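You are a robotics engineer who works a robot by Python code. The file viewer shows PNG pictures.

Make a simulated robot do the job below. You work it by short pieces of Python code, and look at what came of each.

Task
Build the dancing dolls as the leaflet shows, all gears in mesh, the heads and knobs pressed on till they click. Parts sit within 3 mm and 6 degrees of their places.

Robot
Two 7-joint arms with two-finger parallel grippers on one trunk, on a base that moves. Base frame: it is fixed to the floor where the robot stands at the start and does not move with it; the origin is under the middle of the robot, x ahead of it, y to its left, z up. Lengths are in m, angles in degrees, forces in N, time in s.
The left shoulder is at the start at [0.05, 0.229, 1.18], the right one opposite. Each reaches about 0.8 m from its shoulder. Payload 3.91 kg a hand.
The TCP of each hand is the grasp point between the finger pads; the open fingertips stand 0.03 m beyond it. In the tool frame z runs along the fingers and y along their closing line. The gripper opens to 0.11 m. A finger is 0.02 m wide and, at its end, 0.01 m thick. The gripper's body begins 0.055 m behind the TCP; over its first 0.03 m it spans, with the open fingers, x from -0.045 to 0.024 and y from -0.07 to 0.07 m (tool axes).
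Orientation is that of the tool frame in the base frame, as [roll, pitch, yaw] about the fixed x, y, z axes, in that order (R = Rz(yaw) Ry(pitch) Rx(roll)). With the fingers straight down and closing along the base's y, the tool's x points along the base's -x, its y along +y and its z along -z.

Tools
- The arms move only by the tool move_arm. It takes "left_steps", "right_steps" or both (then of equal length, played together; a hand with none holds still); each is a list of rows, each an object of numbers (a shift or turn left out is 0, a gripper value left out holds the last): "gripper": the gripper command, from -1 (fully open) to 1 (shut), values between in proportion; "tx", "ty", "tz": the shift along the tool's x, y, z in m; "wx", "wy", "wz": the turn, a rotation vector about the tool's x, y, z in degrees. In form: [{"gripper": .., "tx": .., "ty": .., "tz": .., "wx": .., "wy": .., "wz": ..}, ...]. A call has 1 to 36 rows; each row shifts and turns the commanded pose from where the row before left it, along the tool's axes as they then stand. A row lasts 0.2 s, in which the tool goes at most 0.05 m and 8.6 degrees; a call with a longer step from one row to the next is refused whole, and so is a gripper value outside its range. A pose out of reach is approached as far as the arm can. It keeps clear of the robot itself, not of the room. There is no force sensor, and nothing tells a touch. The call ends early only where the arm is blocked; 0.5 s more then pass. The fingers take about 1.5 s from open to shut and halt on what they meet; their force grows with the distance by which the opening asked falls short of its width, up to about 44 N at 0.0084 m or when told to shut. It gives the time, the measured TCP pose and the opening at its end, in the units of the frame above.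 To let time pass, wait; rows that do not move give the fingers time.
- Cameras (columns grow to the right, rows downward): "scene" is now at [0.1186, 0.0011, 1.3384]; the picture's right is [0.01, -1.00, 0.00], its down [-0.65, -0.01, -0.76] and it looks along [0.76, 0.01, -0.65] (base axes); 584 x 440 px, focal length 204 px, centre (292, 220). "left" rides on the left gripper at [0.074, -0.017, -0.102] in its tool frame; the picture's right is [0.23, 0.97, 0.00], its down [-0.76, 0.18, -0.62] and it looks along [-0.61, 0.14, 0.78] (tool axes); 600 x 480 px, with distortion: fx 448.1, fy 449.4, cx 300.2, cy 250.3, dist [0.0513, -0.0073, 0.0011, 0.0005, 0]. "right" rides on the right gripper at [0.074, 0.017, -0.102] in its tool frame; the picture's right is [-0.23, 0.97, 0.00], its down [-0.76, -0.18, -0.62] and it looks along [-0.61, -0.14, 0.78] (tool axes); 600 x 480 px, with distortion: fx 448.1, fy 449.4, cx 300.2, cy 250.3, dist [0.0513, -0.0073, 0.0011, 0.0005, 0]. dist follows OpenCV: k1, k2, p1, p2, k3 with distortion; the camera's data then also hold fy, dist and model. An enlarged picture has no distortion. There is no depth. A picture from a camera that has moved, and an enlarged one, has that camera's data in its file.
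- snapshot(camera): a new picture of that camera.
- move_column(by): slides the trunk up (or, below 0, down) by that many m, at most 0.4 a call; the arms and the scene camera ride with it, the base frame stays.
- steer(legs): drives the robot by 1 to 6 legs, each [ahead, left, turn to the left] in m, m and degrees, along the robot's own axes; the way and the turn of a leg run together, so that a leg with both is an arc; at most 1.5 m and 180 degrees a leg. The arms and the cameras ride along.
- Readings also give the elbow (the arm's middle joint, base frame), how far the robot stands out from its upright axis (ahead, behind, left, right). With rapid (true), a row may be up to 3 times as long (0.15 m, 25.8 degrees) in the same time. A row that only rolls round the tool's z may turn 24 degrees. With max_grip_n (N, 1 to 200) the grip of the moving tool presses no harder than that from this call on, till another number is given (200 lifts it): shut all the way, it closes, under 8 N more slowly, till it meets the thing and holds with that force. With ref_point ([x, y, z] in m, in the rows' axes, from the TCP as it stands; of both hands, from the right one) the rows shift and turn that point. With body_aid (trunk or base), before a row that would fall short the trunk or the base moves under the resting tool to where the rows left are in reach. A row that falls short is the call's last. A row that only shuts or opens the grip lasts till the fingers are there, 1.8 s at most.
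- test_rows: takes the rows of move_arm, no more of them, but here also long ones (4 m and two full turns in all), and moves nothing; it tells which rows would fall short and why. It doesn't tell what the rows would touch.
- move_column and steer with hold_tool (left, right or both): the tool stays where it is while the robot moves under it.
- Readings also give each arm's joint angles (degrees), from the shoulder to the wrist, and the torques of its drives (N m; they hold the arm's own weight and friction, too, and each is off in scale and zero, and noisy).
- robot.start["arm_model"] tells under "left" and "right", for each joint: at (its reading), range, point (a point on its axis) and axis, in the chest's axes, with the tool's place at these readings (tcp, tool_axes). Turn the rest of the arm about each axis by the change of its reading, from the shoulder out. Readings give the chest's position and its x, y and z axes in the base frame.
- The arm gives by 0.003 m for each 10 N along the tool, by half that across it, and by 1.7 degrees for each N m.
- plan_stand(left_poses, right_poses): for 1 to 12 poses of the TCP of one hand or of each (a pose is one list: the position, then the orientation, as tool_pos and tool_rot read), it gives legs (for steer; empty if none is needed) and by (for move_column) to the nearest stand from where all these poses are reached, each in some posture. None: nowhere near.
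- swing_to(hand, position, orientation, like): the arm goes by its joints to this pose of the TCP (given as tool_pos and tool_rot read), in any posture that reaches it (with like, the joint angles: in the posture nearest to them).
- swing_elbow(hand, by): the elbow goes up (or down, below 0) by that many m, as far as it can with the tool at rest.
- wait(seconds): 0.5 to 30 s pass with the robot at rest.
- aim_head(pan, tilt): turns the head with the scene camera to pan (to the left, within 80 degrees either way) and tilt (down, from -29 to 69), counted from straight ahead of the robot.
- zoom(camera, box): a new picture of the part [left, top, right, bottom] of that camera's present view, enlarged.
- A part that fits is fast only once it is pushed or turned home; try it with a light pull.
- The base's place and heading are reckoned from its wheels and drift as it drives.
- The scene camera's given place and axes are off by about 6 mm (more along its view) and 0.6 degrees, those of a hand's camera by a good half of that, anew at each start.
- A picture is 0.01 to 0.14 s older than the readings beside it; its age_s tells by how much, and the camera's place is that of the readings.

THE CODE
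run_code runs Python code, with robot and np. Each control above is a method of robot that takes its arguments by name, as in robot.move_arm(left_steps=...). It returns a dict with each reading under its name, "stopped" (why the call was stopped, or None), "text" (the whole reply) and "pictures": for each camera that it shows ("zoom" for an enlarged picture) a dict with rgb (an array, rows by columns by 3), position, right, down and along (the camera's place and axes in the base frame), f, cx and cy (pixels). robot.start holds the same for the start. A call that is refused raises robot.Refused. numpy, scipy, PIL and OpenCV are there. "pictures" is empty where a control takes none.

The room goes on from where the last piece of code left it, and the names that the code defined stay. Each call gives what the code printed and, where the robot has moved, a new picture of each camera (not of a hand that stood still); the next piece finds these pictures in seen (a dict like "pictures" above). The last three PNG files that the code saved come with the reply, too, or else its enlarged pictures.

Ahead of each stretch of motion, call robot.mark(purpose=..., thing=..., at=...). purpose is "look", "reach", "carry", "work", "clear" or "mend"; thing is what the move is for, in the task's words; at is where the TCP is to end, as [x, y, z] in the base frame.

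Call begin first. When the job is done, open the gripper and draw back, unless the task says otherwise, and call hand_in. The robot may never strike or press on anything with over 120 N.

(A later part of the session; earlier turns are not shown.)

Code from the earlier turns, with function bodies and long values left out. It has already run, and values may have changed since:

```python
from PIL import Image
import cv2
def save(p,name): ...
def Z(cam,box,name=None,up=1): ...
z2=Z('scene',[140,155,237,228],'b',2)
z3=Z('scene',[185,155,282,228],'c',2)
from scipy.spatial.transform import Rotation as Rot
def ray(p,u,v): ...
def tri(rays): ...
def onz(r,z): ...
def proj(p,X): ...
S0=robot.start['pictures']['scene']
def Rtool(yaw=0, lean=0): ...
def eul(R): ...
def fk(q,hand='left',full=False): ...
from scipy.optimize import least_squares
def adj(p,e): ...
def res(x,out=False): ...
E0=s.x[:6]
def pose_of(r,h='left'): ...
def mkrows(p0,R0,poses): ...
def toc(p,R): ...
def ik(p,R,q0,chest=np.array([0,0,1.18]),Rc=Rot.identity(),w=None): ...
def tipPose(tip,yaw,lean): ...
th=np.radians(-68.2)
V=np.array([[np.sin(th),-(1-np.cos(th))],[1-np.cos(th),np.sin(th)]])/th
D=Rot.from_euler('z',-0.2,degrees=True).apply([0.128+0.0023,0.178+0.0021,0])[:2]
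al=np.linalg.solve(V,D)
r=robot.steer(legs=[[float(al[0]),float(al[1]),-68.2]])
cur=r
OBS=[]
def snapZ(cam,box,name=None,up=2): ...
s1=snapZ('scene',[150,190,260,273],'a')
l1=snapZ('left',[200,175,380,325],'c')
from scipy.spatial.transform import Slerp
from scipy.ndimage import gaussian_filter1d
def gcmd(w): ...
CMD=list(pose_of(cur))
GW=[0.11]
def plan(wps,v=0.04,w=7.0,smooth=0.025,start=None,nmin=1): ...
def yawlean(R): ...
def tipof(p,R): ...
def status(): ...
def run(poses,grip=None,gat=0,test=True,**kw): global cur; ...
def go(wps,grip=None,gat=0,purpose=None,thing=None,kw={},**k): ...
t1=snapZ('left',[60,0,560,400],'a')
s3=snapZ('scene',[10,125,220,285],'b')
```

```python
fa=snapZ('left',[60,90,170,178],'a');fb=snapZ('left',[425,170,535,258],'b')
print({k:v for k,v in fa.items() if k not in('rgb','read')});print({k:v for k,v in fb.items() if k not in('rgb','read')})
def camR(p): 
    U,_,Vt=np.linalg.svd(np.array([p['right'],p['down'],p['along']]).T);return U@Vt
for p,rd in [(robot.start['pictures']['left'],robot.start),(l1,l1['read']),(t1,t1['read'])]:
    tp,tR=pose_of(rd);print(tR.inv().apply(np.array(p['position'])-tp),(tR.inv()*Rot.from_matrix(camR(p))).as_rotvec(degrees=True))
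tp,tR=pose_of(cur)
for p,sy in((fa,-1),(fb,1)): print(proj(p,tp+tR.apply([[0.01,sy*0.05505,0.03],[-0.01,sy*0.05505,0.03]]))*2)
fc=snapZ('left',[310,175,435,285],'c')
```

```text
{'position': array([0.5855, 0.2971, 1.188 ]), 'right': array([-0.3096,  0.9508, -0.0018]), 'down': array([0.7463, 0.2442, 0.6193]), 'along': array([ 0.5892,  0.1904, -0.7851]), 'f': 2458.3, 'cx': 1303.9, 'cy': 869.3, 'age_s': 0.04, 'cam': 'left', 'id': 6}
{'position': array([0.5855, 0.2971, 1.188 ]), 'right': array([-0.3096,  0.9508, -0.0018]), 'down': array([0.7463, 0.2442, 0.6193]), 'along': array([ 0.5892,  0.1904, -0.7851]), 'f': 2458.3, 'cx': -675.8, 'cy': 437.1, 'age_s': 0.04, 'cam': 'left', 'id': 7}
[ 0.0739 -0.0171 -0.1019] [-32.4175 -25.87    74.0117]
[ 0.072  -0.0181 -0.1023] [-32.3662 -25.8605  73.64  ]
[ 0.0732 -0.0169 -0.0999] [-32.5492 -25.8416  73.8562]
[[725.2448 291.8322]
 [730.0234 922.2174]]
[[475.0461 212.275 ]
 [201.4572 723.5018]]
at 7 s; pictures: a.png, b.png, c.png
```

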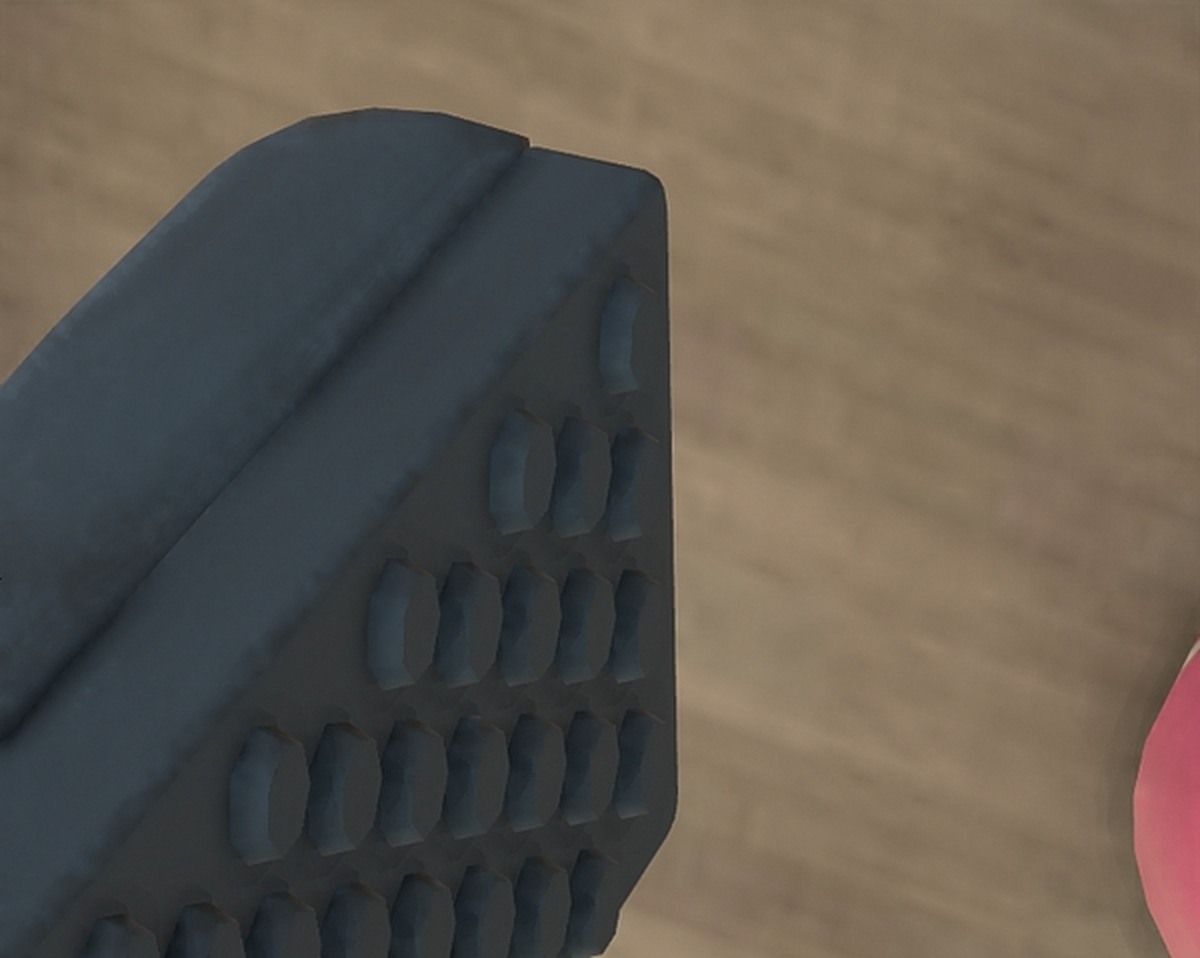

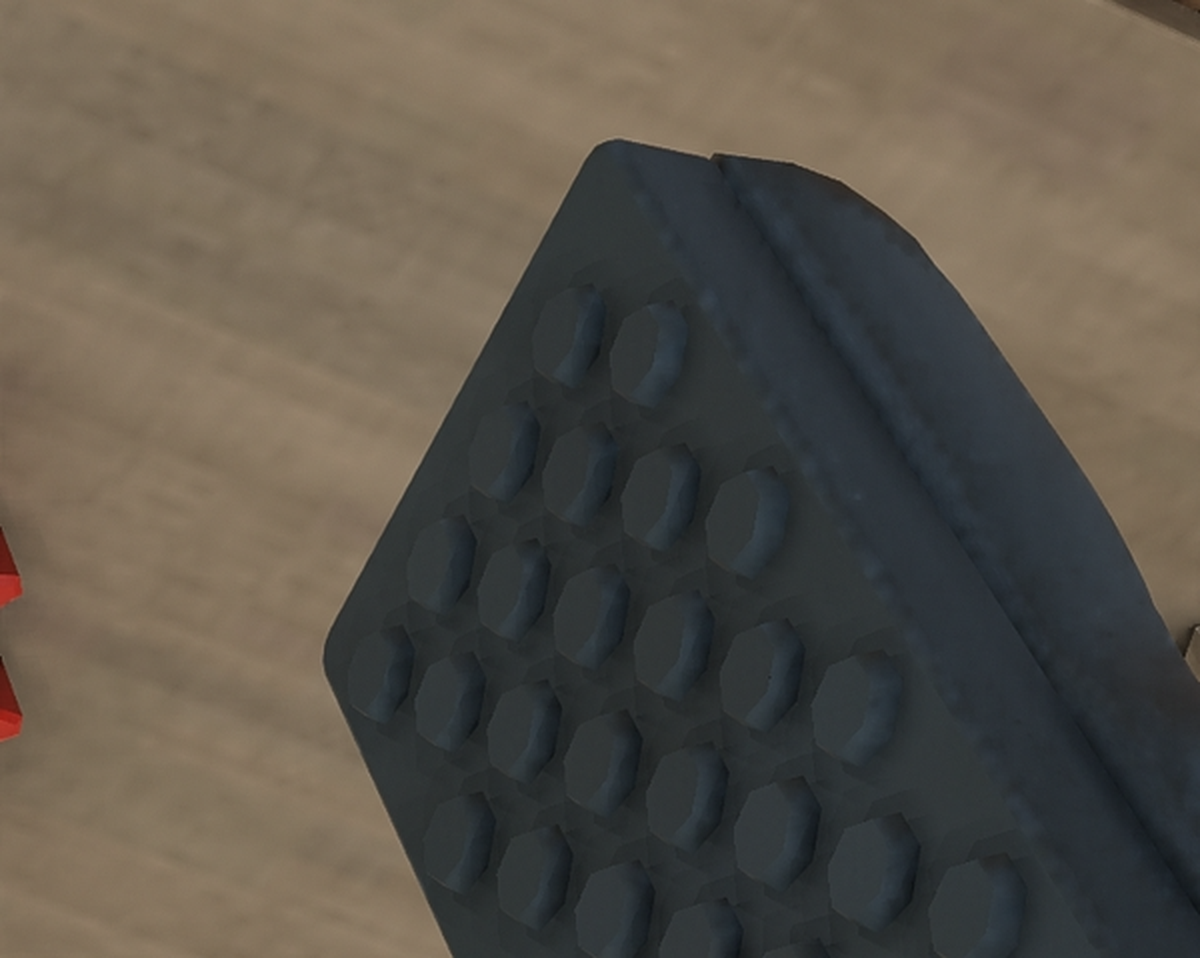

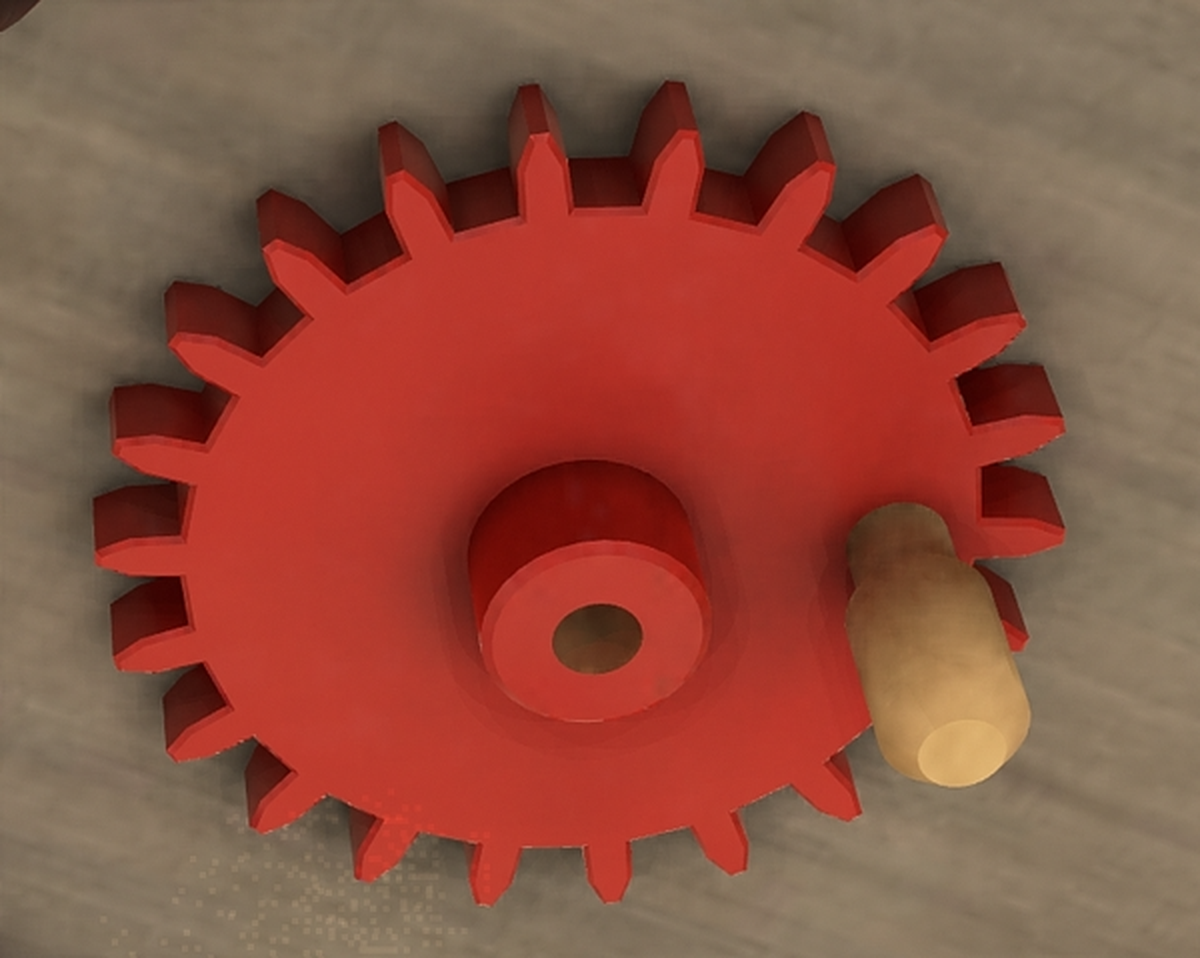

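```python
for p in (S0,s1,s3): print(p['position'],p['right'],p['along'])
r=robot.snapshot(camera='scene');print(r['text'],r['pictures']['scene']['position'])
r=robot.snapshot(camera='left');print(r['text'],r['pictures']['left']['position'],r['pictures']['left']['right'])
for p,rd in [(robot.start['pictures']['left'],robot.start),(l1,l1['read']),(t1,t1['read'])]:
    T,Rt=fk(rd['left_joint angles']);Rc=np.array(rd['chest axes']).T
    T=Rc@T+rd['chest position'];Rt=Rot.from_matrix(Rc@Rt)
    tp,tR=pose_of(rd);print('fk-read',(T-tp)*1000,(Rt*tR.inv()).as_rotvec(degrees=True),'cam in fk',Rt.inv().apply(np.array(p['position'])-T),(Rt.inv()*Rot.from_matrix(camR(p))).as_rotvec(degrees=True))
    print(rd['robot x, y, heading'],rd['chest position'],rd['chest axes'],rd['trunk travel left (down, up)'],rd['right_tool_pos'],rd['right_tool_rot'])
s4=snapZ('scene',[150,190,260,273])
g1=cv2.cvtColor(s1['rgb'],cv2.COLOR_RGB2GRAY).astype(np.float32);g2=cv2.cvtColor(s4['rgb'],cv2.COLOR_RGB2GRAY).astype(np.float32)
print(cv2.phaseCorrelate(g1[0:300,200:560],g2[0:300,200:560]),s1['f'])
X=np.array([0.58,-0.22,0.93]);print(proj(s4,X)-proj(s1,X))
```

```text
[0.1186 0.0011 1.3384] [ 0.0125 -0.9999  0.    ] [ 0.763   0.0095 -0.6463]
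[0.1749 0.0676 1.3384] [-0.9076 -0.4198 -0.0003] [ 0.3205 -0.6925 -0.6464]
[0.1753 0.068  1.3372] [-0.9077 -0.4196  0.    ] [ 0.3201 -0.6927 -0.6463]
taken [0.1753 0.068  1.3372]
taken [0.5855 0.2971 1.188 ] [-0.3096  0.9508 -0.0018]
fk-read [-0.8219  0.4732 -0.2248] [-0.0757  0.1028 -0.1708] cam in fk [ 0.0732 -0.0179 -0.102 ] [-32.5775 -25.8509  73.8467]
[-0.0023, -0.0021, 0.2] [0.0, 0.0003, 1.18] [[1.0, 0.0, 0.0], [0.0, 1.0, 0.0], [0.0, 0.0, 1.0]] [-0.4, 0.103] [0.3503, -0.041, 1.2027] [180.0, 0.0, 179.9]
fk-read [-0.4103 -1.0047  1.7257] [-0.0571  0.1463  0.0389] cam in fk [ 0.0727 -0.0176 -0.1005] [-32.4965 -25.7822  73.7206]
[0.1243, 0.1748, -66.0] [0.1249, 0.1749, 1.181] [[0.4085, -0.9128, -0.0001], [0.9128, 0.4085, 0.0003], [-0.0003, -0.0002, 1.0]] [-0.4, 0.103] [0.2305, -0.1608, 1.2005] [179.9, -0.1, 114.0]
fk-read [ 0.7083  1.447  -0.6483] [-0.0044 -0.0052 -0.0824] cam in fk [ 0.074  -0.0184 -0.1005] [-32.5632 -25.8076  73.7798]
[0.1245, 0.1749, -66.0] [0.1258, 0.177, 1.1785] [[0.4082, -0.9129, 0.0], [0.9129, 0.4082, 0.0], [0.0, 0.0001, 1.0]] [-0.4, 0.103] [0.2309, -0.1604, 1.2006] [179.9, -0.1, 114.0]
((0.08768783344206099, -1.0417767350012639), 0.8669144055401837) 1079.6
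[[-0.0199 -1.7155]]
at 7 s; pictures: 081_zoom.png
```

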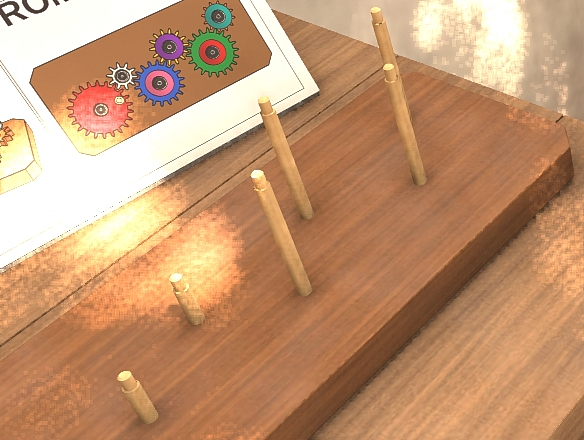

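```python
from scipy.ndimage import map_coordinates
print(cur['pictures'].keys())
pL=robot.start['pictures']['left'];Rm0=Rot.from_euler('xyz',[180,0,180],degrees=True).inv()*Rot.from_matrix(camR(pL))
print(Rm0.as_rotvec(degrees=True),Rm0.as_matrix().T, pL['position'])
tm0=np.array([0.074,-0.017,-0.102])
def camtool(p):
    R=Rot.from_matrix(camR(p))*Rm0.inv();return np.array(p['position'])-R.apply(tm0),R
CAL={'left':np.zeros(6),'scene':np.zeros(6)}   # error in camera axes: shift, turn
def fix(p,e=None,d=None):
    e=CAL[p['cam']] if e is None else e
    R=camR(p);q=dict(p);q['position']=np.array(p['position'])+R@e[:3];R=R@Rot.from_rotvec(e[3:]).as_matrix()
    if d is not None: q['position']=q['position']+d[:3];R=Rot.from_rotvec(d[3:]).as_matrix()@R
    q['right'],q['down'],q['along']=R.T;return q
STOP=[3];VIEW={}
def view(cam):
    k=(cam,cur['time'])
    if k not in VIEW:
        p=dict(robot.snapshot(camera=cam)['pictures'][cam]);p['cam']=cam;p['read']=cur;VIEW[k]=p
    return VIEW[k]
def zoomAt(cam,X=None,uv=None,size=None):
    v=view(cam);H,W=v['rgb'].shape[:2]
    if uv is None: uv=proj(fix(v),X)[0]
    w=size or W/6;h=w*H/W
    l=np.clip(uv[0]-w/2,0,W-w);t=np.clip(uv[1]-h/2,0,H-h)
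    p=dict(robot.zoom(camera=cam,box=[float(l),float(t),float(l+w),float(t+h)])['pictures']['zoom']);p['cam']=cam;p['key']=(cam,cur['time']);return p
def circ(C,r,th): return np.array(C)+r*np.c_[np.cos(th),np.sin(th),0*th]
def sample(im,uv): return np.stack([map_coordinates(im[...,c],[uv[...,1]-.5,uv[...,0]-.5],order=1,mode='nearest') for c in range(im.shape[2])],-1)
def fitcirc(p,C,r,search=0.004,arc=None,fixr=False,n=72,rs=(0.85,1.15),cap=40):
    """horizontal circle near C; arc: (from,to) in degrees about the direction toward the camera"""
    q=fix(p);im=cv2.GaussianBlur(p['rgb'].astype(np.float32),(0,0),0.9);C=np.array(C,float)
    a0=np.arctan2(*(q['position']-C)[[1,0]])
    arcs=[(-180,180)] if arc is None else (arc if isinstance(arc,list) else [arc])
    th=a0+np.radians(np.concatenate([np.linspace(x,y,max(6,int(n*(y-x)/360)),endpoint=False) for x,y in arcs]))
    def geo(C,r):
        uv=proj(q,circ(C,r,th));t=proj(q,circ(C,r,th+1e-3))-uv;nn=np.c_[t[:,1],-t[:,0]];nn/=np.linalg.norm(nn,axis=1)[:,None]
        if ((proj(q,circ(C,r*1.01,th))-uv)*nn).sum()<0:nn=-nn
        return uv,nn
    mpp=((C-q['position'])@q['along'])/q['f']
    if search>0:
        S=search/mpp;g=np.arange(-S,S+.1,max(1.5,S/45));D=np.stack(np.meshgrid(g,g),-1).reshape(-1,1,2);best=(-1,)
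        for rr in ([r] if fixr else r*np.linspace(*rs,9)):
            uv,nn=geo(C,rr);uv,nn=uv[::2],nn[::2]
            G=sample(im,uv+D+2*nn)-sample(im,uv+D-2*nn);m=np.linalg.norm(G,axis=-1,keepdims=True);G=G/np.maximum(m,1e-6)*np.minimum(m,cap)
            sc=np.linalg.norm(G.mean(1),axis=-1)+0.5*np.minimum(m,cap).mean((1,2));i=sc.argmax()
            if sc[i]>best[0]:best=(sc[i],D[i,0],rr)
        C=onz(ray(q,*(proj(q,C)[0]+best[1])),C[2]);r=best[2]
    for W in (4,2.5,2):
        uv,nn=geo(C,r);s=np.arange(-W,W+.01,0.25)[None,:,None];P=uv[:,None]+s*nn[:,None]
        G=np.linalg.norm(sample(im,P+.7*nn[:,None])-sample(im,P-.7*nn[:,None]),axis=-1);i=G.argmax(1);ok=(i>0)&(i<G.shape[1]-1)&(G.max(1)>1.5)
        E=P[np.arange(len(th)),i]
        def f(x):
            u,_=geo([x[0],x[1],C[2]],r if fixr else x[2]);return (((u-E)*nn).sum(1))[ok]
        if ok.sum()<5: break
        so=least_squares(f,[C[0],C[1],r],loss='cauchy',f_scale=0.4,x_scale=1e-4);C=np.array([so.x[0],so.x[1],C[2]]);r=r if fixr else so.x[2]
    e=np.abs(so.fun) if ok.sum()>=5 else np.array([9.]);uvc=proj(q,C)[0]
    return dict(C=C,r=r,uv=uvc,xy=(uvc-[p['cx'],p['cy']])/p['f'],ra=r/((C-q['position'])@q['along']),inl=float((e<0.7).sum()/len(th)),p=p,key=p['key'],pts=geo(C,r)[0])
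def mosaic(ms,name='m',T=280,cols=4):
    tiles=[]
    for m in ms:
        rad=max(np.abs(m['pts']-m['uv']).max()*1.8,28);k=T/2/rad
        M=np.array([[k,0,T/2-k*(m['uv'][0]-.5)-.5],[0,k,T/2-k*(m['uv'][1]-.5)-.5]])
        t=cv2.warpAffine(m['p']['rgb'],M,(T,T),flags=cv2.INTER_CUBIC)
        for u in m['pts'][::2]: cv2.circle(t,tuple(int(x) for x in np.round(((u-m['uv'])*k+T/2-.5)*16)),16,(0,255,255),-1,cv2.LINE_AA,4)
        cv2.putText(t,'%s %s %.2f'%(m.get('name',''),m['key'][0][0],m['inl']),(4,16),0,0.5,(255,255,255),1,cv2.LINE_AA);tiles.append(t)
    cols=min(cols,len(tiles))
    while len(tiles)%cols:tiles.append(np.zeros((T,T,3),np.uint8))
    Image.fromarray(np.vstack([np.hstack(tiles[i:i+cols]) for i in range(0,len(tiles),cols)])).save(name+'.png')
MEAS=[]
def meas(name,cam,C,r,store=True,size=None,p=None,**k):
    p=p or zoomAt(cam,C,size=size);m=fitcirc(p,C,r,**k);m['name']=name
    print(name,cam,'C',m['C'],'r %.2f'%(m['r']*1000),'inl %.2f'%m['inl'],'moved',((m['C']-C)*1000).round(2)[:2])
    if store: MEAS[:]=[x for x in MEAS if not(x['name']==name and x['key']==m['key'])]+[m]
    return m
v=fix(view('left'))
# heights from the first scene pictures (hole pixel over the foot's place)
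holes0={'s_red':(z3,(467,582)),'s_pink':(z3,(509,459)),'g_green':(z3,(630,314)),'g_red':(z2,(614,451)),'s_purple':(z3,(305,283))}
holes1={'s_red':(197,96),'s_pink':(188,187),'g_green':(157,282),'g_red':(372,248),'s_purple':(283,319)}
for n in holes0: print(n,tri([ray(adj(holes0[n][0],E0),*np.array(holes0[n][1])/2),ray(v,*holes1[n])]))
ms=[meas(n,'left',onz(ray(v,*uv),0.915 if n[0]=='s' else 0.902),0.0042,search=0.002) for n,uv in holes1.items()];mosaic(ms,cols=5,T=220)
```

```text
dict_keys([])
[-32.5006 -25.9194  73.893 ] [[ 0.2245  0.9745  0.0007]
 [-0.7614  0.1759 -0.624 ]
 [-0.6082  0.1395  0.7815]] [0.2407 0.2558 1.2219]
s_red (array([0.7023, 0.2624, 0.9092]), [0.004764773849484372, 0.004764773849484336])
s_pink (array([0.7704, 0.2673, 0.9075]), [0.004928733244091203, 0.004928733244091275])
g_green (array([0.8866, 0.2558, 0.8923]), [0.005169048786891933, 0.005169048786892079])
g_red (array([0.7798, 0.4139, 0.9061]), [0.005862257486907017, 0.005862257486907217])
s_purple (array([0.8832, 0.3706, 0.9065]), [0.006805697152420848, 0.0068056971524206806])
s_red left C [0.6965 0.2668 0.915 ] r 4.22 inl 1.00 moved [-0.18 -0.06]
s_pink left C [0.7611 0.272  0.915 ] r 4.22 inl 1.00 moved [-0.29  0.27]
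g_green left C [0.8709 0.2603 0.902 ] r 4.16 inl 1.00 moved [-0.17 -0.18]
g_red left C [0.7803 0.421  0.902 ] r 4.16 inl 1.00 moved [0.44 0.16]
s_purple left C [0.869  0.3734 0.915 ] r 4.20 inl 1.00 moved [0.85 0.75]
at 7 s; pictures: m.png
```

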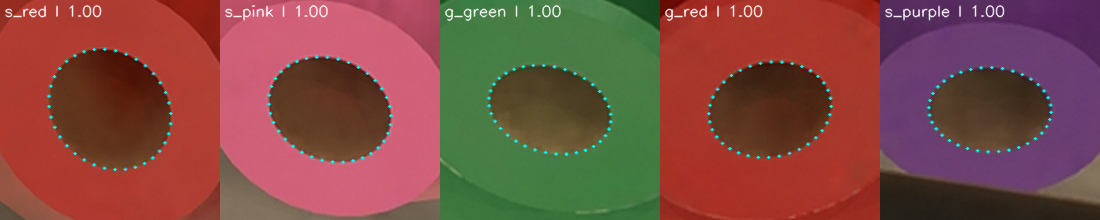

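```python
def status():
    v=view('left');p,R=camtool(v)
    print('t',cur['time'],'stop',cur['stopped'],'tip(cam)',tipof(p,R),'yaw,lean,roll',np.round(yawlean(R),2),'cam-cmd mm',((p-CMD[0])*1000).round(2),(R*CMD[1].inv()).as_rotvec(degrees=True).round(2),'w',cur['left_gripper_width'])
    print('   q',cur['left_joint angles'],'elbow z',cur['left_elbow'][2],'head',view('scene')['position'],'tq',cur['left_joint torques'])
status()
go([tipPose([0.748,0.560,0.965],62,0)],grip=0.034,purpose='reach',thing='white gear')
w1=snapZ('left',[130,0,500,296],'a')
```

```text
t 6.8 stop None tip(cam) [0.657  0.3202 1.0555] yaw,lean,roll [ 5.06 -0.32 -0.14] cam-cmd mm [-2.84  0.27 -4.45] [-0.16  0.31  0.06] w 0.1101
   q [72.7, 146.7, -68.6, 121.5, -71.3, 92.2, -131.3] elbow z 1.2607 head [0.1753 0.068  1.3372] tq [-2.01, 2.2, 6.28, -2.17, 0.07, 0.06, -0.13]
t 9.3 stop None tip(cam) [0.7468 0.5575 0.9635] yaw,lean,roll [62.   -0.5   0.03] cam-cmd mm [-1.04 -2.25 -1.54] [-0.43  0.26  0.  ] w 0.0337
   q [97.6, 141.6, -85.1, 72.0, -98.5, 97.5, -122.5] elbow z 1.1484 head [0.1752 0.0679 1.3363] tq [-4.7, -1.21, 6.42, 1.23, -0.05, 0.03, -0.13]
at 9 s; pictures: scene, left, a.png
```

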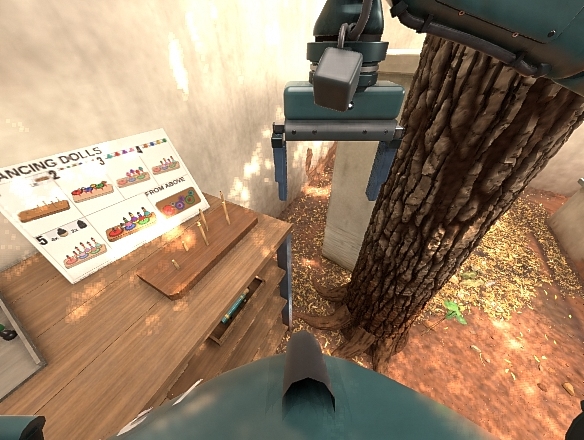

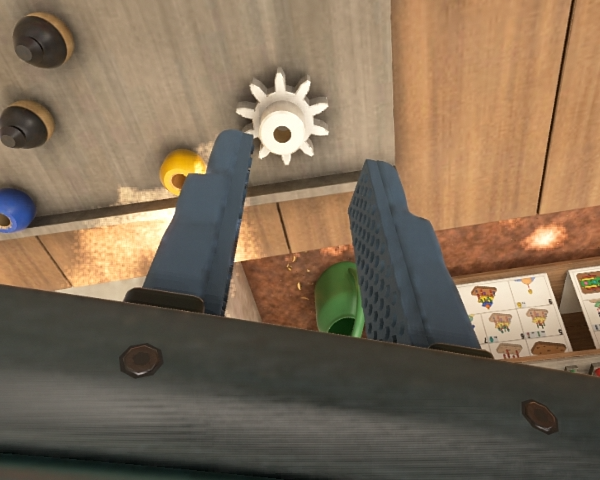

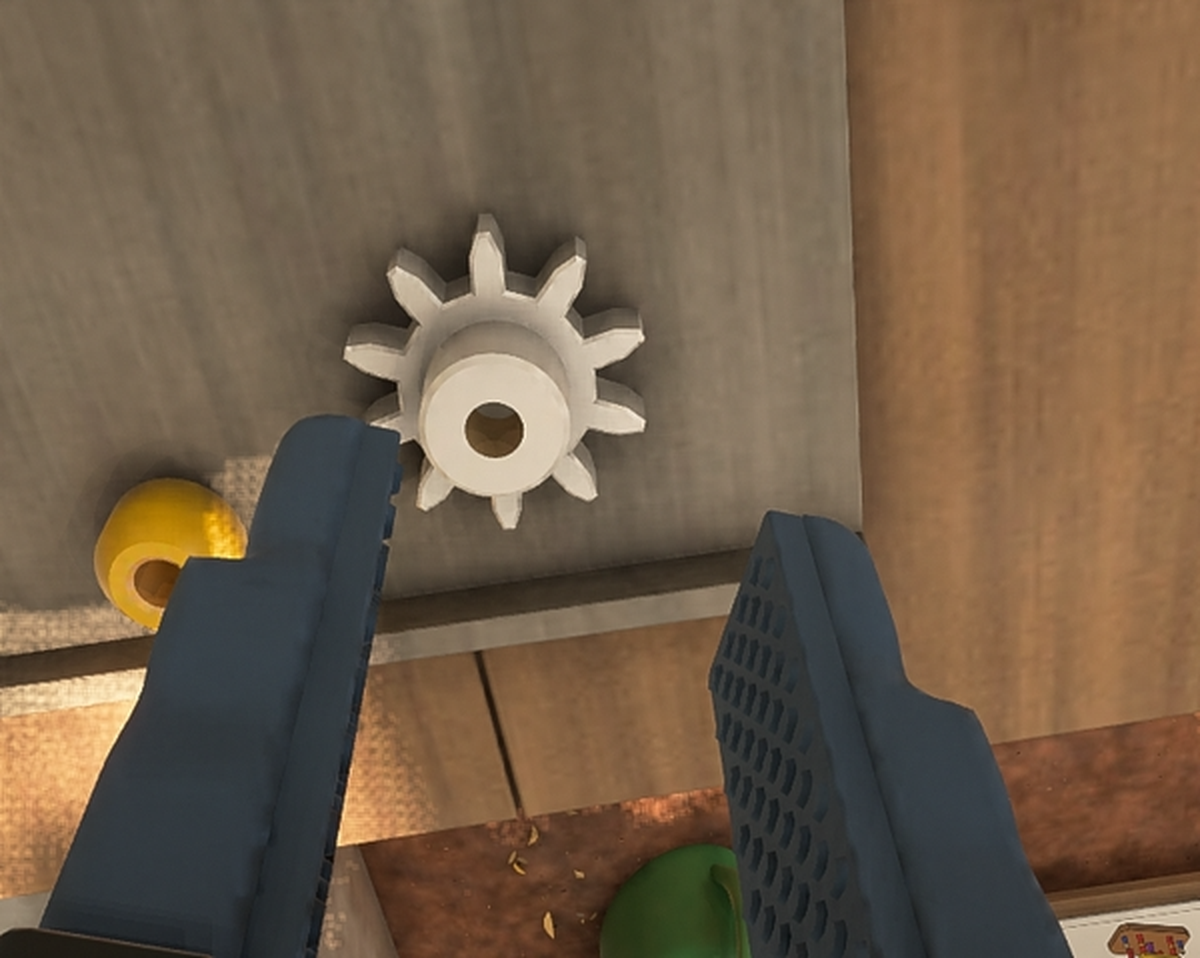

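```python
v=fix(view('left'))
m1=meas('g_white','left',onz(ray(v,282,134),0.902),0.0042,search=0.002)
m2=meas('g_white_hub','left',m1['C'],0.0105,search=0.001,store=False)
mosaic([m1,m2])
ha=snapZ('left',[0,0,200,160],'a')
Image.fromarray(t1['rgb'][320:440,340:500]).resize((960,720),Image.BICUBIC).save('b.png')
fa2=snapZ('left',[200,110,310,198]);fb2=snapZ('left',[320,140,430,228])
Image.fromarray(np.hstack([fa2['rgb'],fb2['rgb']])).save('c.png')
```

```text
g_white left C [0.7574 0.5655 0.902 ] r 4.14 inl 1.00 moved [-0.02  0.25]
g_white_hub left C [0.7573 0.5651 0.902 ] r 10.58 inl 0.92 moved [-0.15 -0.39]
at 9 s; pictures: a.png, b.png, c.png
```

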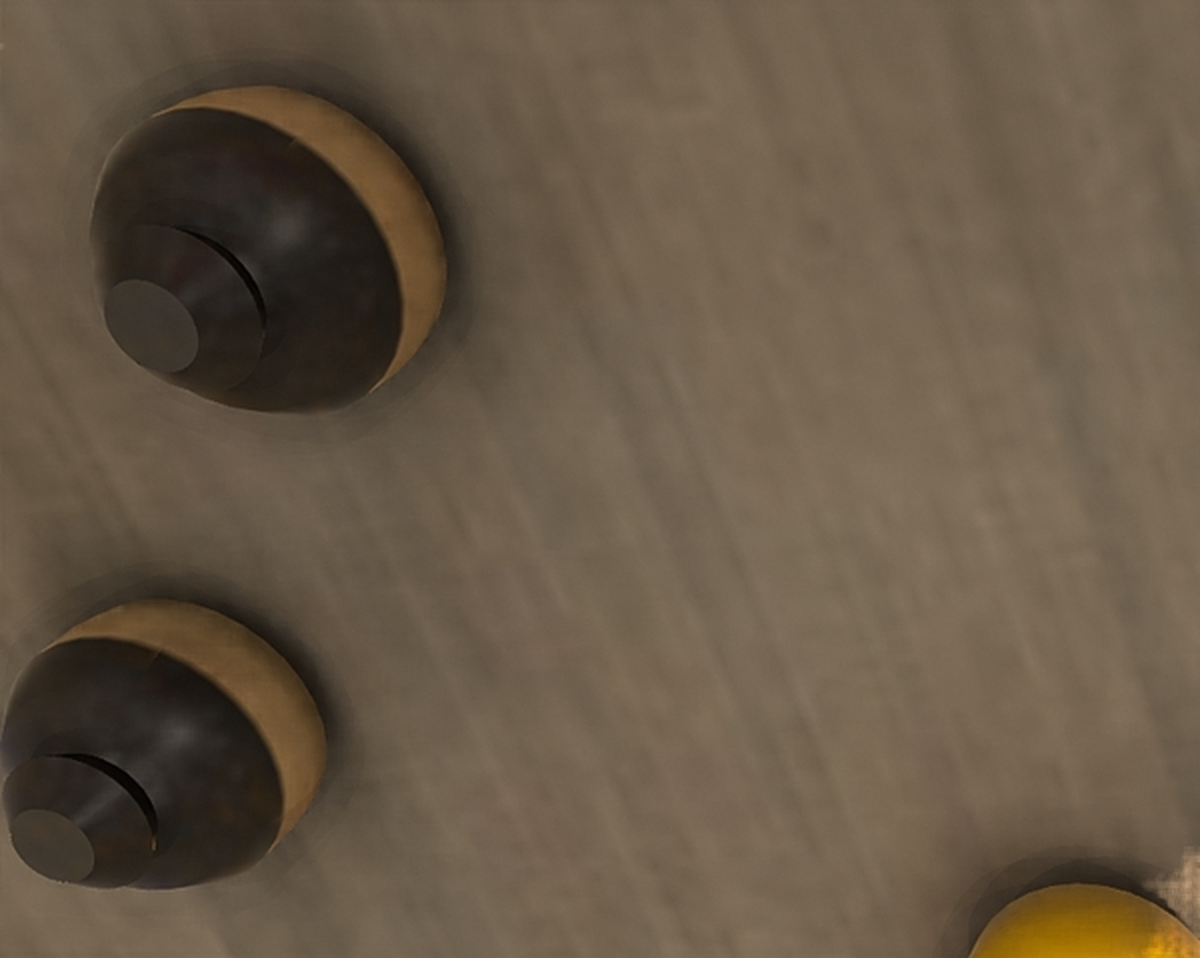

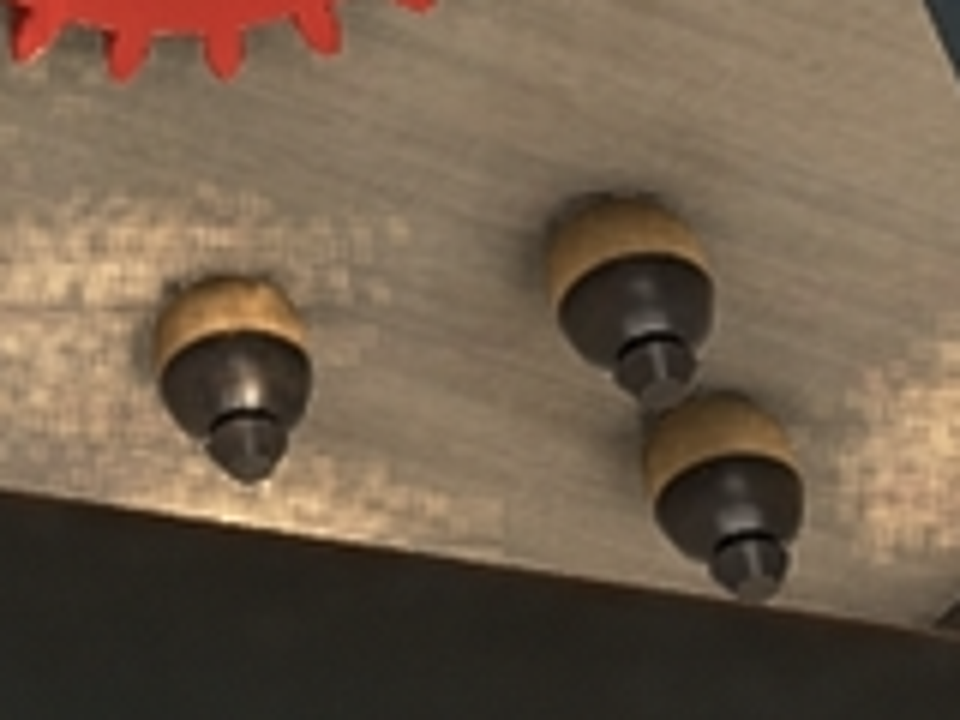

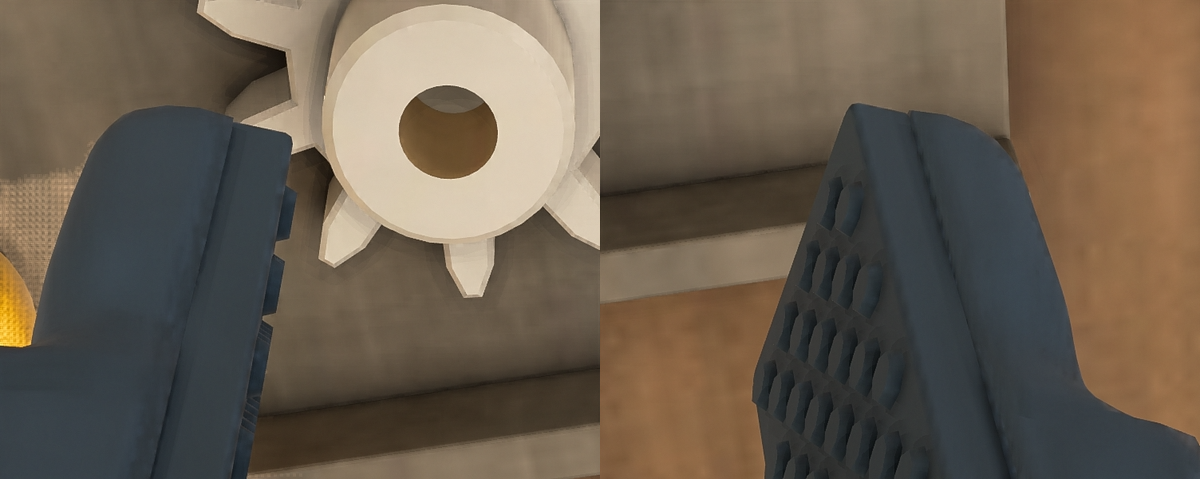

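```python
def key_of(p): return p.get('key') or (p['cam'],p['read']['time'])
def manual(name,p,u,v,sig=1.0):
    p['key']=key_of(p);MEAS.append(dict(name=name,p=p,key=p['key'],uv=np.array([u,v]),xy=(np.array([u,v])-[p['cx'],p['cy']])/p['f'],ra=None,sig=sig))
manual('h2',ha,151/2,326/2);manual('h1',ha,52/2,846/2);manual('h2',t1,340+658/6,320+392/6,.6);manual('h1',t1,340+756/6,320+588/6,.6)
FING=[(fa,(666/2,174/2),1,-1,.1101),(fa,(678/2,812/2),-1,-1,.1101),(fb,(610/2,135/2),1,1,.1101),(fb,(321/2,660/2),-1,1,.1101),(fb2,(252,103),1,1,.0337),(fb2,(151,400),-1,1,.0337),(fa2,(294,133),1,-1,.0337)]
FING=[((np.array(uv)-[p['cx'],p['cy']])/p['f'],sx,sy,w) for p,uv,sx,sy,w in FING]
def zgroup(n):
    n=n.split('#')[0]
    if n[0]=='g':return 'g'+n[n.find('@'):] if '@' in n else 'g'
    if n[0] in 'sbhk' and '@' not in n:return n[0]
    if n in('p0','p1'):return 'ps'
    if n in('p2','p3','p4','p5'):return 'pt'
    return n
def rgroup(n): return {'g':'bore_g','s':'bore_s','b':'bore_b','p':'tip','h':'bun','k':'knob'}.get(n[0],n)
PT={};DK={};RAD={};FP=[0.0008,0.01]
def BA(sp=0.0003,sr=0.03,verbose=True):
    names=sorted({m['name'] for m in MEAS});zs=sorted({zgroup(n) for n in names});keys=sorted({m['key'] for m in MEAS});rg=sorted({rgroup(m['name']) for m in MEAS if m['ra']})
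    z0={z:np.mean([PT[n][2] for n in names if zgroup(n)==z and n in PT] or [m['C'][2] for m in MEAS if zgroup(m['name'])==z and 'C' in m] or [0.91]) for z in zs}
    x0=[CAL['left'],CAL['scene'],FP,np.concatenate([PT[n][:2] if n in PT else [onz(ray(fix(m['p']),*m['uv']),z0[zgroup(n)])[:2] for m in MEAS if m['name']==n][0] for n in names]),[z0[z] for z in zs],[RAD.get(g,0.004) for g in rg],np.concatenate([DK.get(k,np.zeros(6)) for k in keys])]
    ix=np.cumsum([0]+[len(a) for a in x0]);x0=np.concatenate(x0)
    ni=np.array([names.index(m['name']) for m in MEAS]);zi=np.array([zs.index(zgroup(m['name'])) for m in MEAS]);ki=np.array([keys.index(m['key']) for m in MEAS])
    KP={m['key']:m['p'] for m in MEAS};KR=np.array([camR(KP[k]) for k in keys]);KT=np.array([KP[k]['position'] for k in keys]);kc=np.array([0 if k[0]=='left' else 1 for k in keys])
    xy=np.array([m['xy'] for m in MEAS]);sg=np.array([m.get('sig',0.4)/m['p']['f'] for m in MEAS]);hr=np.array([bool(m['ra']) for m in MEAS]);ra=np.array([m['ra'] or 1 for m in MEAS]);ri=np.array([rg.index(rgroup(m['name'])) if m['ra'] else 0 for m in MEAS])
    def f(x):
        E=x[:12].reshape(2,6);P=x[ix[3]:ix[4]].reshape(-1,2);Zs=x[ix[4]:ix[5]];Rr=x[ix[5]:ix[6]];D=x[ix[6]:].reshape(-1,6)
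        T=KT+np.einsum('kij,kj->ki',KR,E[kc,:3])+D[:,:3];R=Rot.from_rotvec(D[:,3:]).as_matrix()@KR@Rot.from_rotvec(E[kc,3:]).as_matrix()
        c=np.einsum('mij,mi->mj',R[ki],np.c_[P[ni],Zs[zi]]-T[ki])
        r=[((c[:,:2]/c[:,2:]-xy)/sg[:,None]).ravel(),np.where(hr,(Rr[ri]/c[:,2]-ra)/(sg*0.6),0)]
        Rc=Rm0*Rot.from_rotvec(E[0,3:]);tc=tm0+Rm0.apply(E[0,:3])
        cf=Rc.inv().apply(np.array([[sx*x[13],sy*(w/2+x[12]),0.03] for _,sx,sy,w in FING])-tc)
        r.append(((cf[:,:2]/cf[:,2:]-np.array([a[0] for a in FING]))/0.0015).ravel())
        r+=[E[0,:3]/.003,E[0,3:]/np.radians(.35),E[1,:3]/.006,E[1,3:]/np.radians(.6),[(x[12]-.0008)/.001,(x[13]-.01)/.0005],(D[:,:3]/sp).ravel(),(D[:,3:]/np.radians(sr)).ravel(),(Zs-x0[ix[4]:ix[5]])/0.05]
        return np.concatenate(r)
    s=least_squares(f,x0,x_scale=1e-3,loss='soft_l1',f_scale=2.0);x=s.x;sd=np.sqrt(np.diag(np.linalg.pinv(s.jac.T@s.jac)))
    CAL['left'],CAL['scene']=x[:6],x[6:12];FP[:]=x[12:14]
    for i,n in enumerate(names):PT[n]=np.r_[x[ix[3]+2*i:ix[3]+2*i+2],x[ix[4]+zs.index(zgroup(n))]]
    for i,g in enumerate(rg):RAD[g]=x[ix[5]+i]
    for i,k in enumerate(keys):DK[k]=x[ix[6]+6*i:ix[6]+6*i+6]
    if verbose:
        print('cost',round(s.cost,1),'n',len(MEAS))
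        for c,o in(('left',0),('scene',6)):print(c,'mm',(x[o:o+3]*1e3).round(2),'deg',np.degrees(x[o+3:o+6]).round(3),'sd',(sd[o:o+3]*1e3).round(2),np.degrees(sd[o+3:o+6]).round(3))
        print('finger',np.round(FP,5),'z',{z:(round(x[ix[4]+i],4),round(sd[ix[4]+i]*1e3,2)) for i,z in enumerate(zs)},'r',{g:round(RAD[g]*1e3,3) for g in rg})
        rr=s.fun[:2*len(MEAS)].reshape(-1,2);print('big',[(m['name'],m['key'],rr[i].round(1)) for i,m in enumerate(MEAS) if np.abs(rr[i]).max()>2.5])
        print('last stops',[(k,(DK[k][:3]*1e3).round(2),np.degrees(DK[k][3:]).round(3)) for k in sorted(keys,key=lambda k:k[1])[-3:]])
    return s
s=BA();print(PT);print(s.fun[3*len(MEAS):3*len(MEAS)+14])
```

```text
cost 11.8 n 10
left mm [-0.6  -0.1   7.26] deg [-0.421 -0.176 -0.023] sd [0.65 0.44 0.63] [0.177 0.23  0.126]
scene mm [ 0.  0. -0.] deg [-0. -0.  0.] sd [6. 6. 6.] [0.6 0.6 0.6]
finger [0.0008 0.0099] z {'g': (np.float64(0.8914), np.float64(4.72)), 'h': (np.float64(0.8966), np.float64(2.41)), 's': (np.float64(0.915), np.float64(50.0))} r {'bore_g': np.float64(4.26), 'bore_s': np.float64(4.147)}
big []
last stops [(('left', 6.8), array([ 0.07, -0.04,  0.04]), array([-0.   , -0.005, -0.005])), (('left', 9.3), array([-0.07,  0.04, -0.04]), array([0.001, 0.003, 0.002]))]
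{'g_green': array([0.8847, 0.2596, 0.8914]), 'g_red': array([0.7916, 0.4241, 0.8914]), 'g_white': array([0.7609, 0.5731, 0.8914]), 'h1': array([0.8818, 0.5425, 0.8966]), 'h2': array([0.8508, 0.5115, 0.8966]), 's_pink': array([0.7649, 0.2728, 0.915 ]), 's_purple': array([0.872 , 0.3727, 0.915 ]), 's_red': array([0.7011, 0.2678, 0.915 ])}
[-0.1995 -0.3702  0.0273  1.7232 -0.1378  0.4269 -0.2014  0.4367  0.118  -0.3675  0.4344 -4.6823 -0.0771  0.2315]
at 9 s; pictures: none, as the robot has not moved
```

```python
del FING[5]
def here(): return camtool(view('left'))
def anchor(): CMD[0],CMD[1]=here()
def go(wps,grip=None,gat=0,purpose=None,thing=None,kw={},**k):
    anchor()
    if purpose: robot.mark(purpose=purpose,thing=thing,at=[float(x) for x in wps[-1][0]])
    return run(plan(wps,**k),grip,gat,**kw)
go([tipPose([0.7609,0.573,0.914],62,0)],v=0.025)
m1=meas('g_white','left',PT['g_white'],0.0042,search=0.004)
mosaic([m1]);s=BA();print(PT['g_white'])
w2=snapZ('left',[200,100,420,276],'a')
```

```text
t 10.6 stop None tip(cam) [0.7599 0.5749 0.9127] yaw,lean,roll [62.12  0.13  0.35] cam-cmd mm [-0.86  1.76 -1.32] [0.28 0.25 0.12] w 0.0337
   q [101.4, 138.8, -92.5, 64.2, -100.2, 90.9, -126.6] elbow z 1.1345 head [0.1752 0.0679 1.3363] tq [-4.33, -1.82, 5.97, 1.22, 0.0, 0.04, -0.13]
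g_white left C [0.7599 0.5735 0.8914] r 4.24 inl 1.00 moved [-0.96  0.45]
cost 7.0 n 11
left mm [-1.29  0.2   7.2 ] deg [-0.352  0.059  0.041] sd [0.59 0.41 0.67] [0.16  0.208 0.116]
scene mm [-0.  0. -0.] deg [ 0. -0.  0.] sd [6. 6. 6.] [0.6 0.6 0.6]
finger [0.0008 0.0097] z {'g': (np.float64(0.8907), np.float64(2.09)), 'h': (np.float64(0.8976), np.float64(2.45)), 's': (np.float64(0.915), np.float64(50.0))} r {'bore_g': np.float64(4.267), 'bore_s': np.float64(4.144)}
big []
last stops [(('left', 6.8), array([ 0.05, -0.03,  0.01]), array([-0.001, -0.003, -0.004])), (('left', 9.3), array([-0.42,  0.26, -0.03]), array([0.008, 0.013, 0.007])), (('left', 10.6), array([ 0.34, -0.22,  0.01]), array([-0.005, -0.008, -0.004]))]
[0.7604 0.5737 0.8907]
at 11 s; pictures: scene, left, m.png, a.png
```

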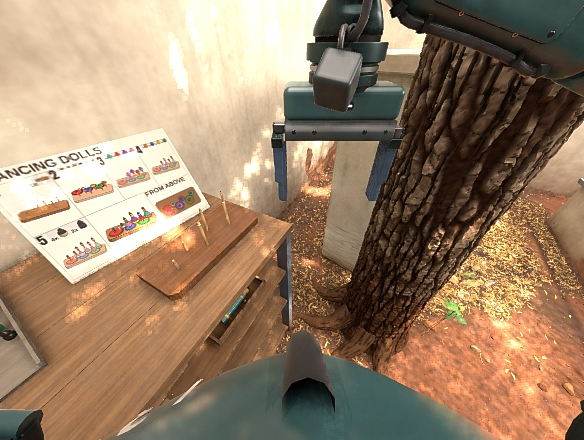

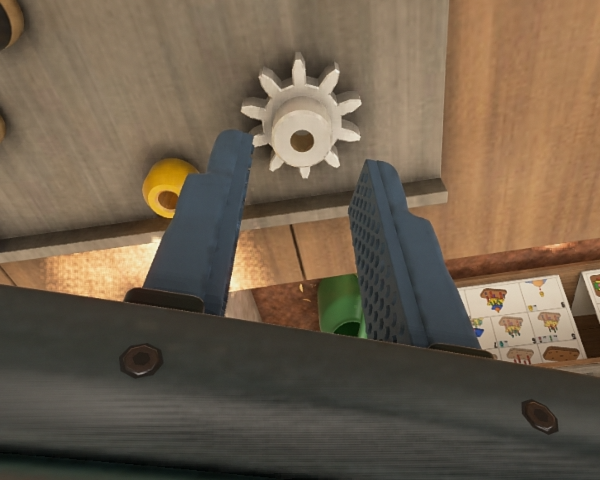

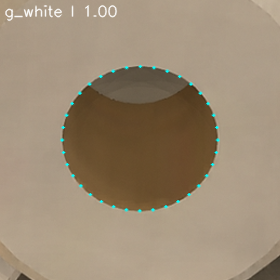

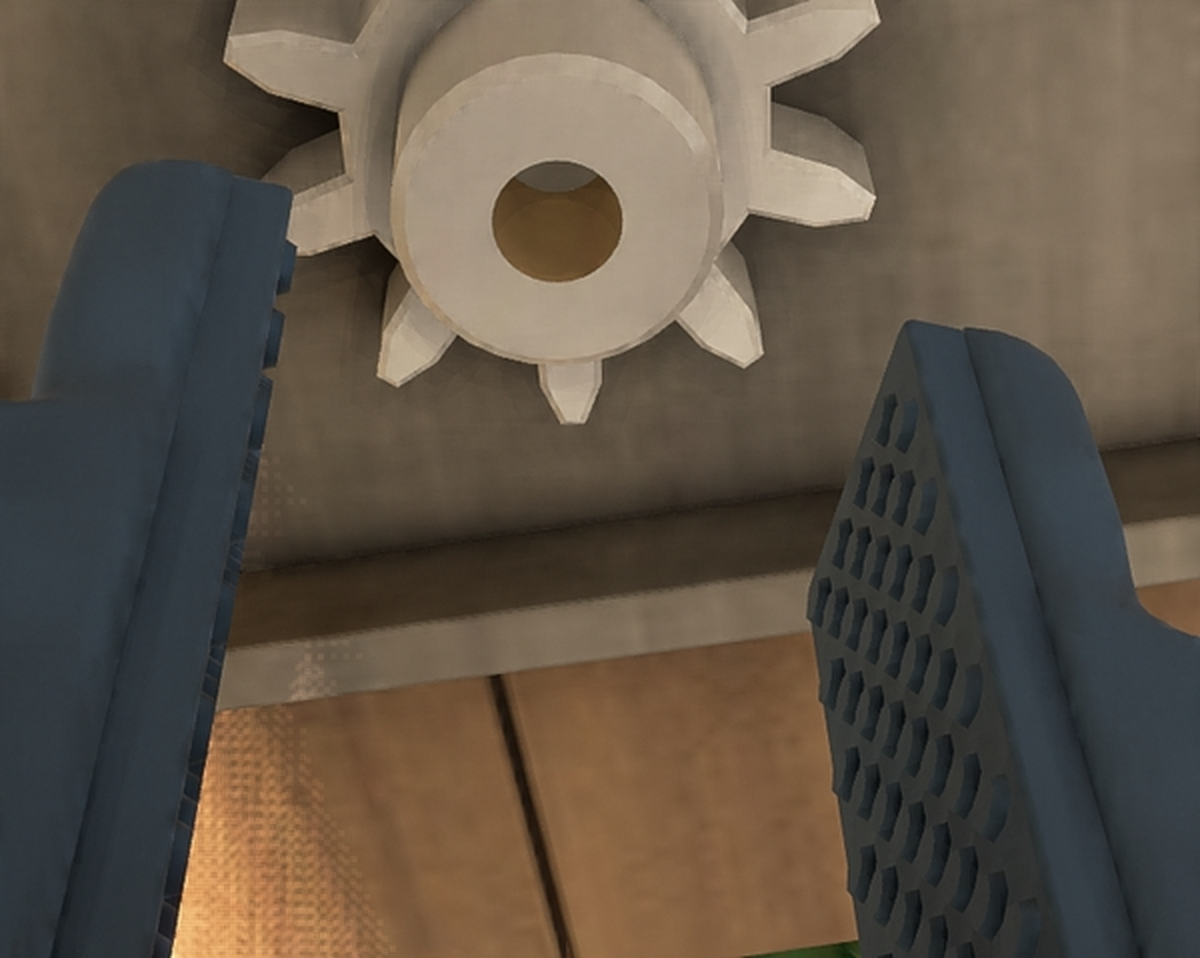

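```python
def fixk(p): return fix(p,d=DK.get(key_of(p)))
w3=snapZ('left',[220,40,385,190],'a')
C=PT['g_white'];q2=fixk(w2)
# bore bottom
o,d=ray(q2,557/2,192/2)
ts=np.linspace(0.15,0.22,1400);Pp=o+ts[:,None]*d;dist=np.linalg.norm(Pp[:,:2]-C[:2],axis=1);far=(Pp[:,:2]-C[:2])@d[:2]>0
print('bore bottom z',Pp[far][np.abs(dist[far]-RAD['bore_g']).argmin()])
# opposite tooth tips give the face's height
Image.fromarray(w1['rgb'][90:280,160:340]).resize((900,950),Image.BICUBIC).save('b.png')
def topview(p,C,z,R,n=400):
    g=np.linspace(R,-R,n);X=np.stack(np.meshgrid(g,g,indexing='ij'),-1).reshape(-1,2)+C[:2]
    return sample(p['rgb'].astype(np.float32),proj(fixk(p),np.c_[X,np.full(len(X),z)])).reshape(n,n,3).astype(np.uint8)
Image.fromarray(np.hstack([topview(w3,C,C[2]-dz,0.028) for dz in(0.010,0.012,0.014)])).save('c.png')
```

```text
bore bottom z [0.7614 0.5779 0.877 ]
at 11 s; pictures: a.png, b.png, c.png
```

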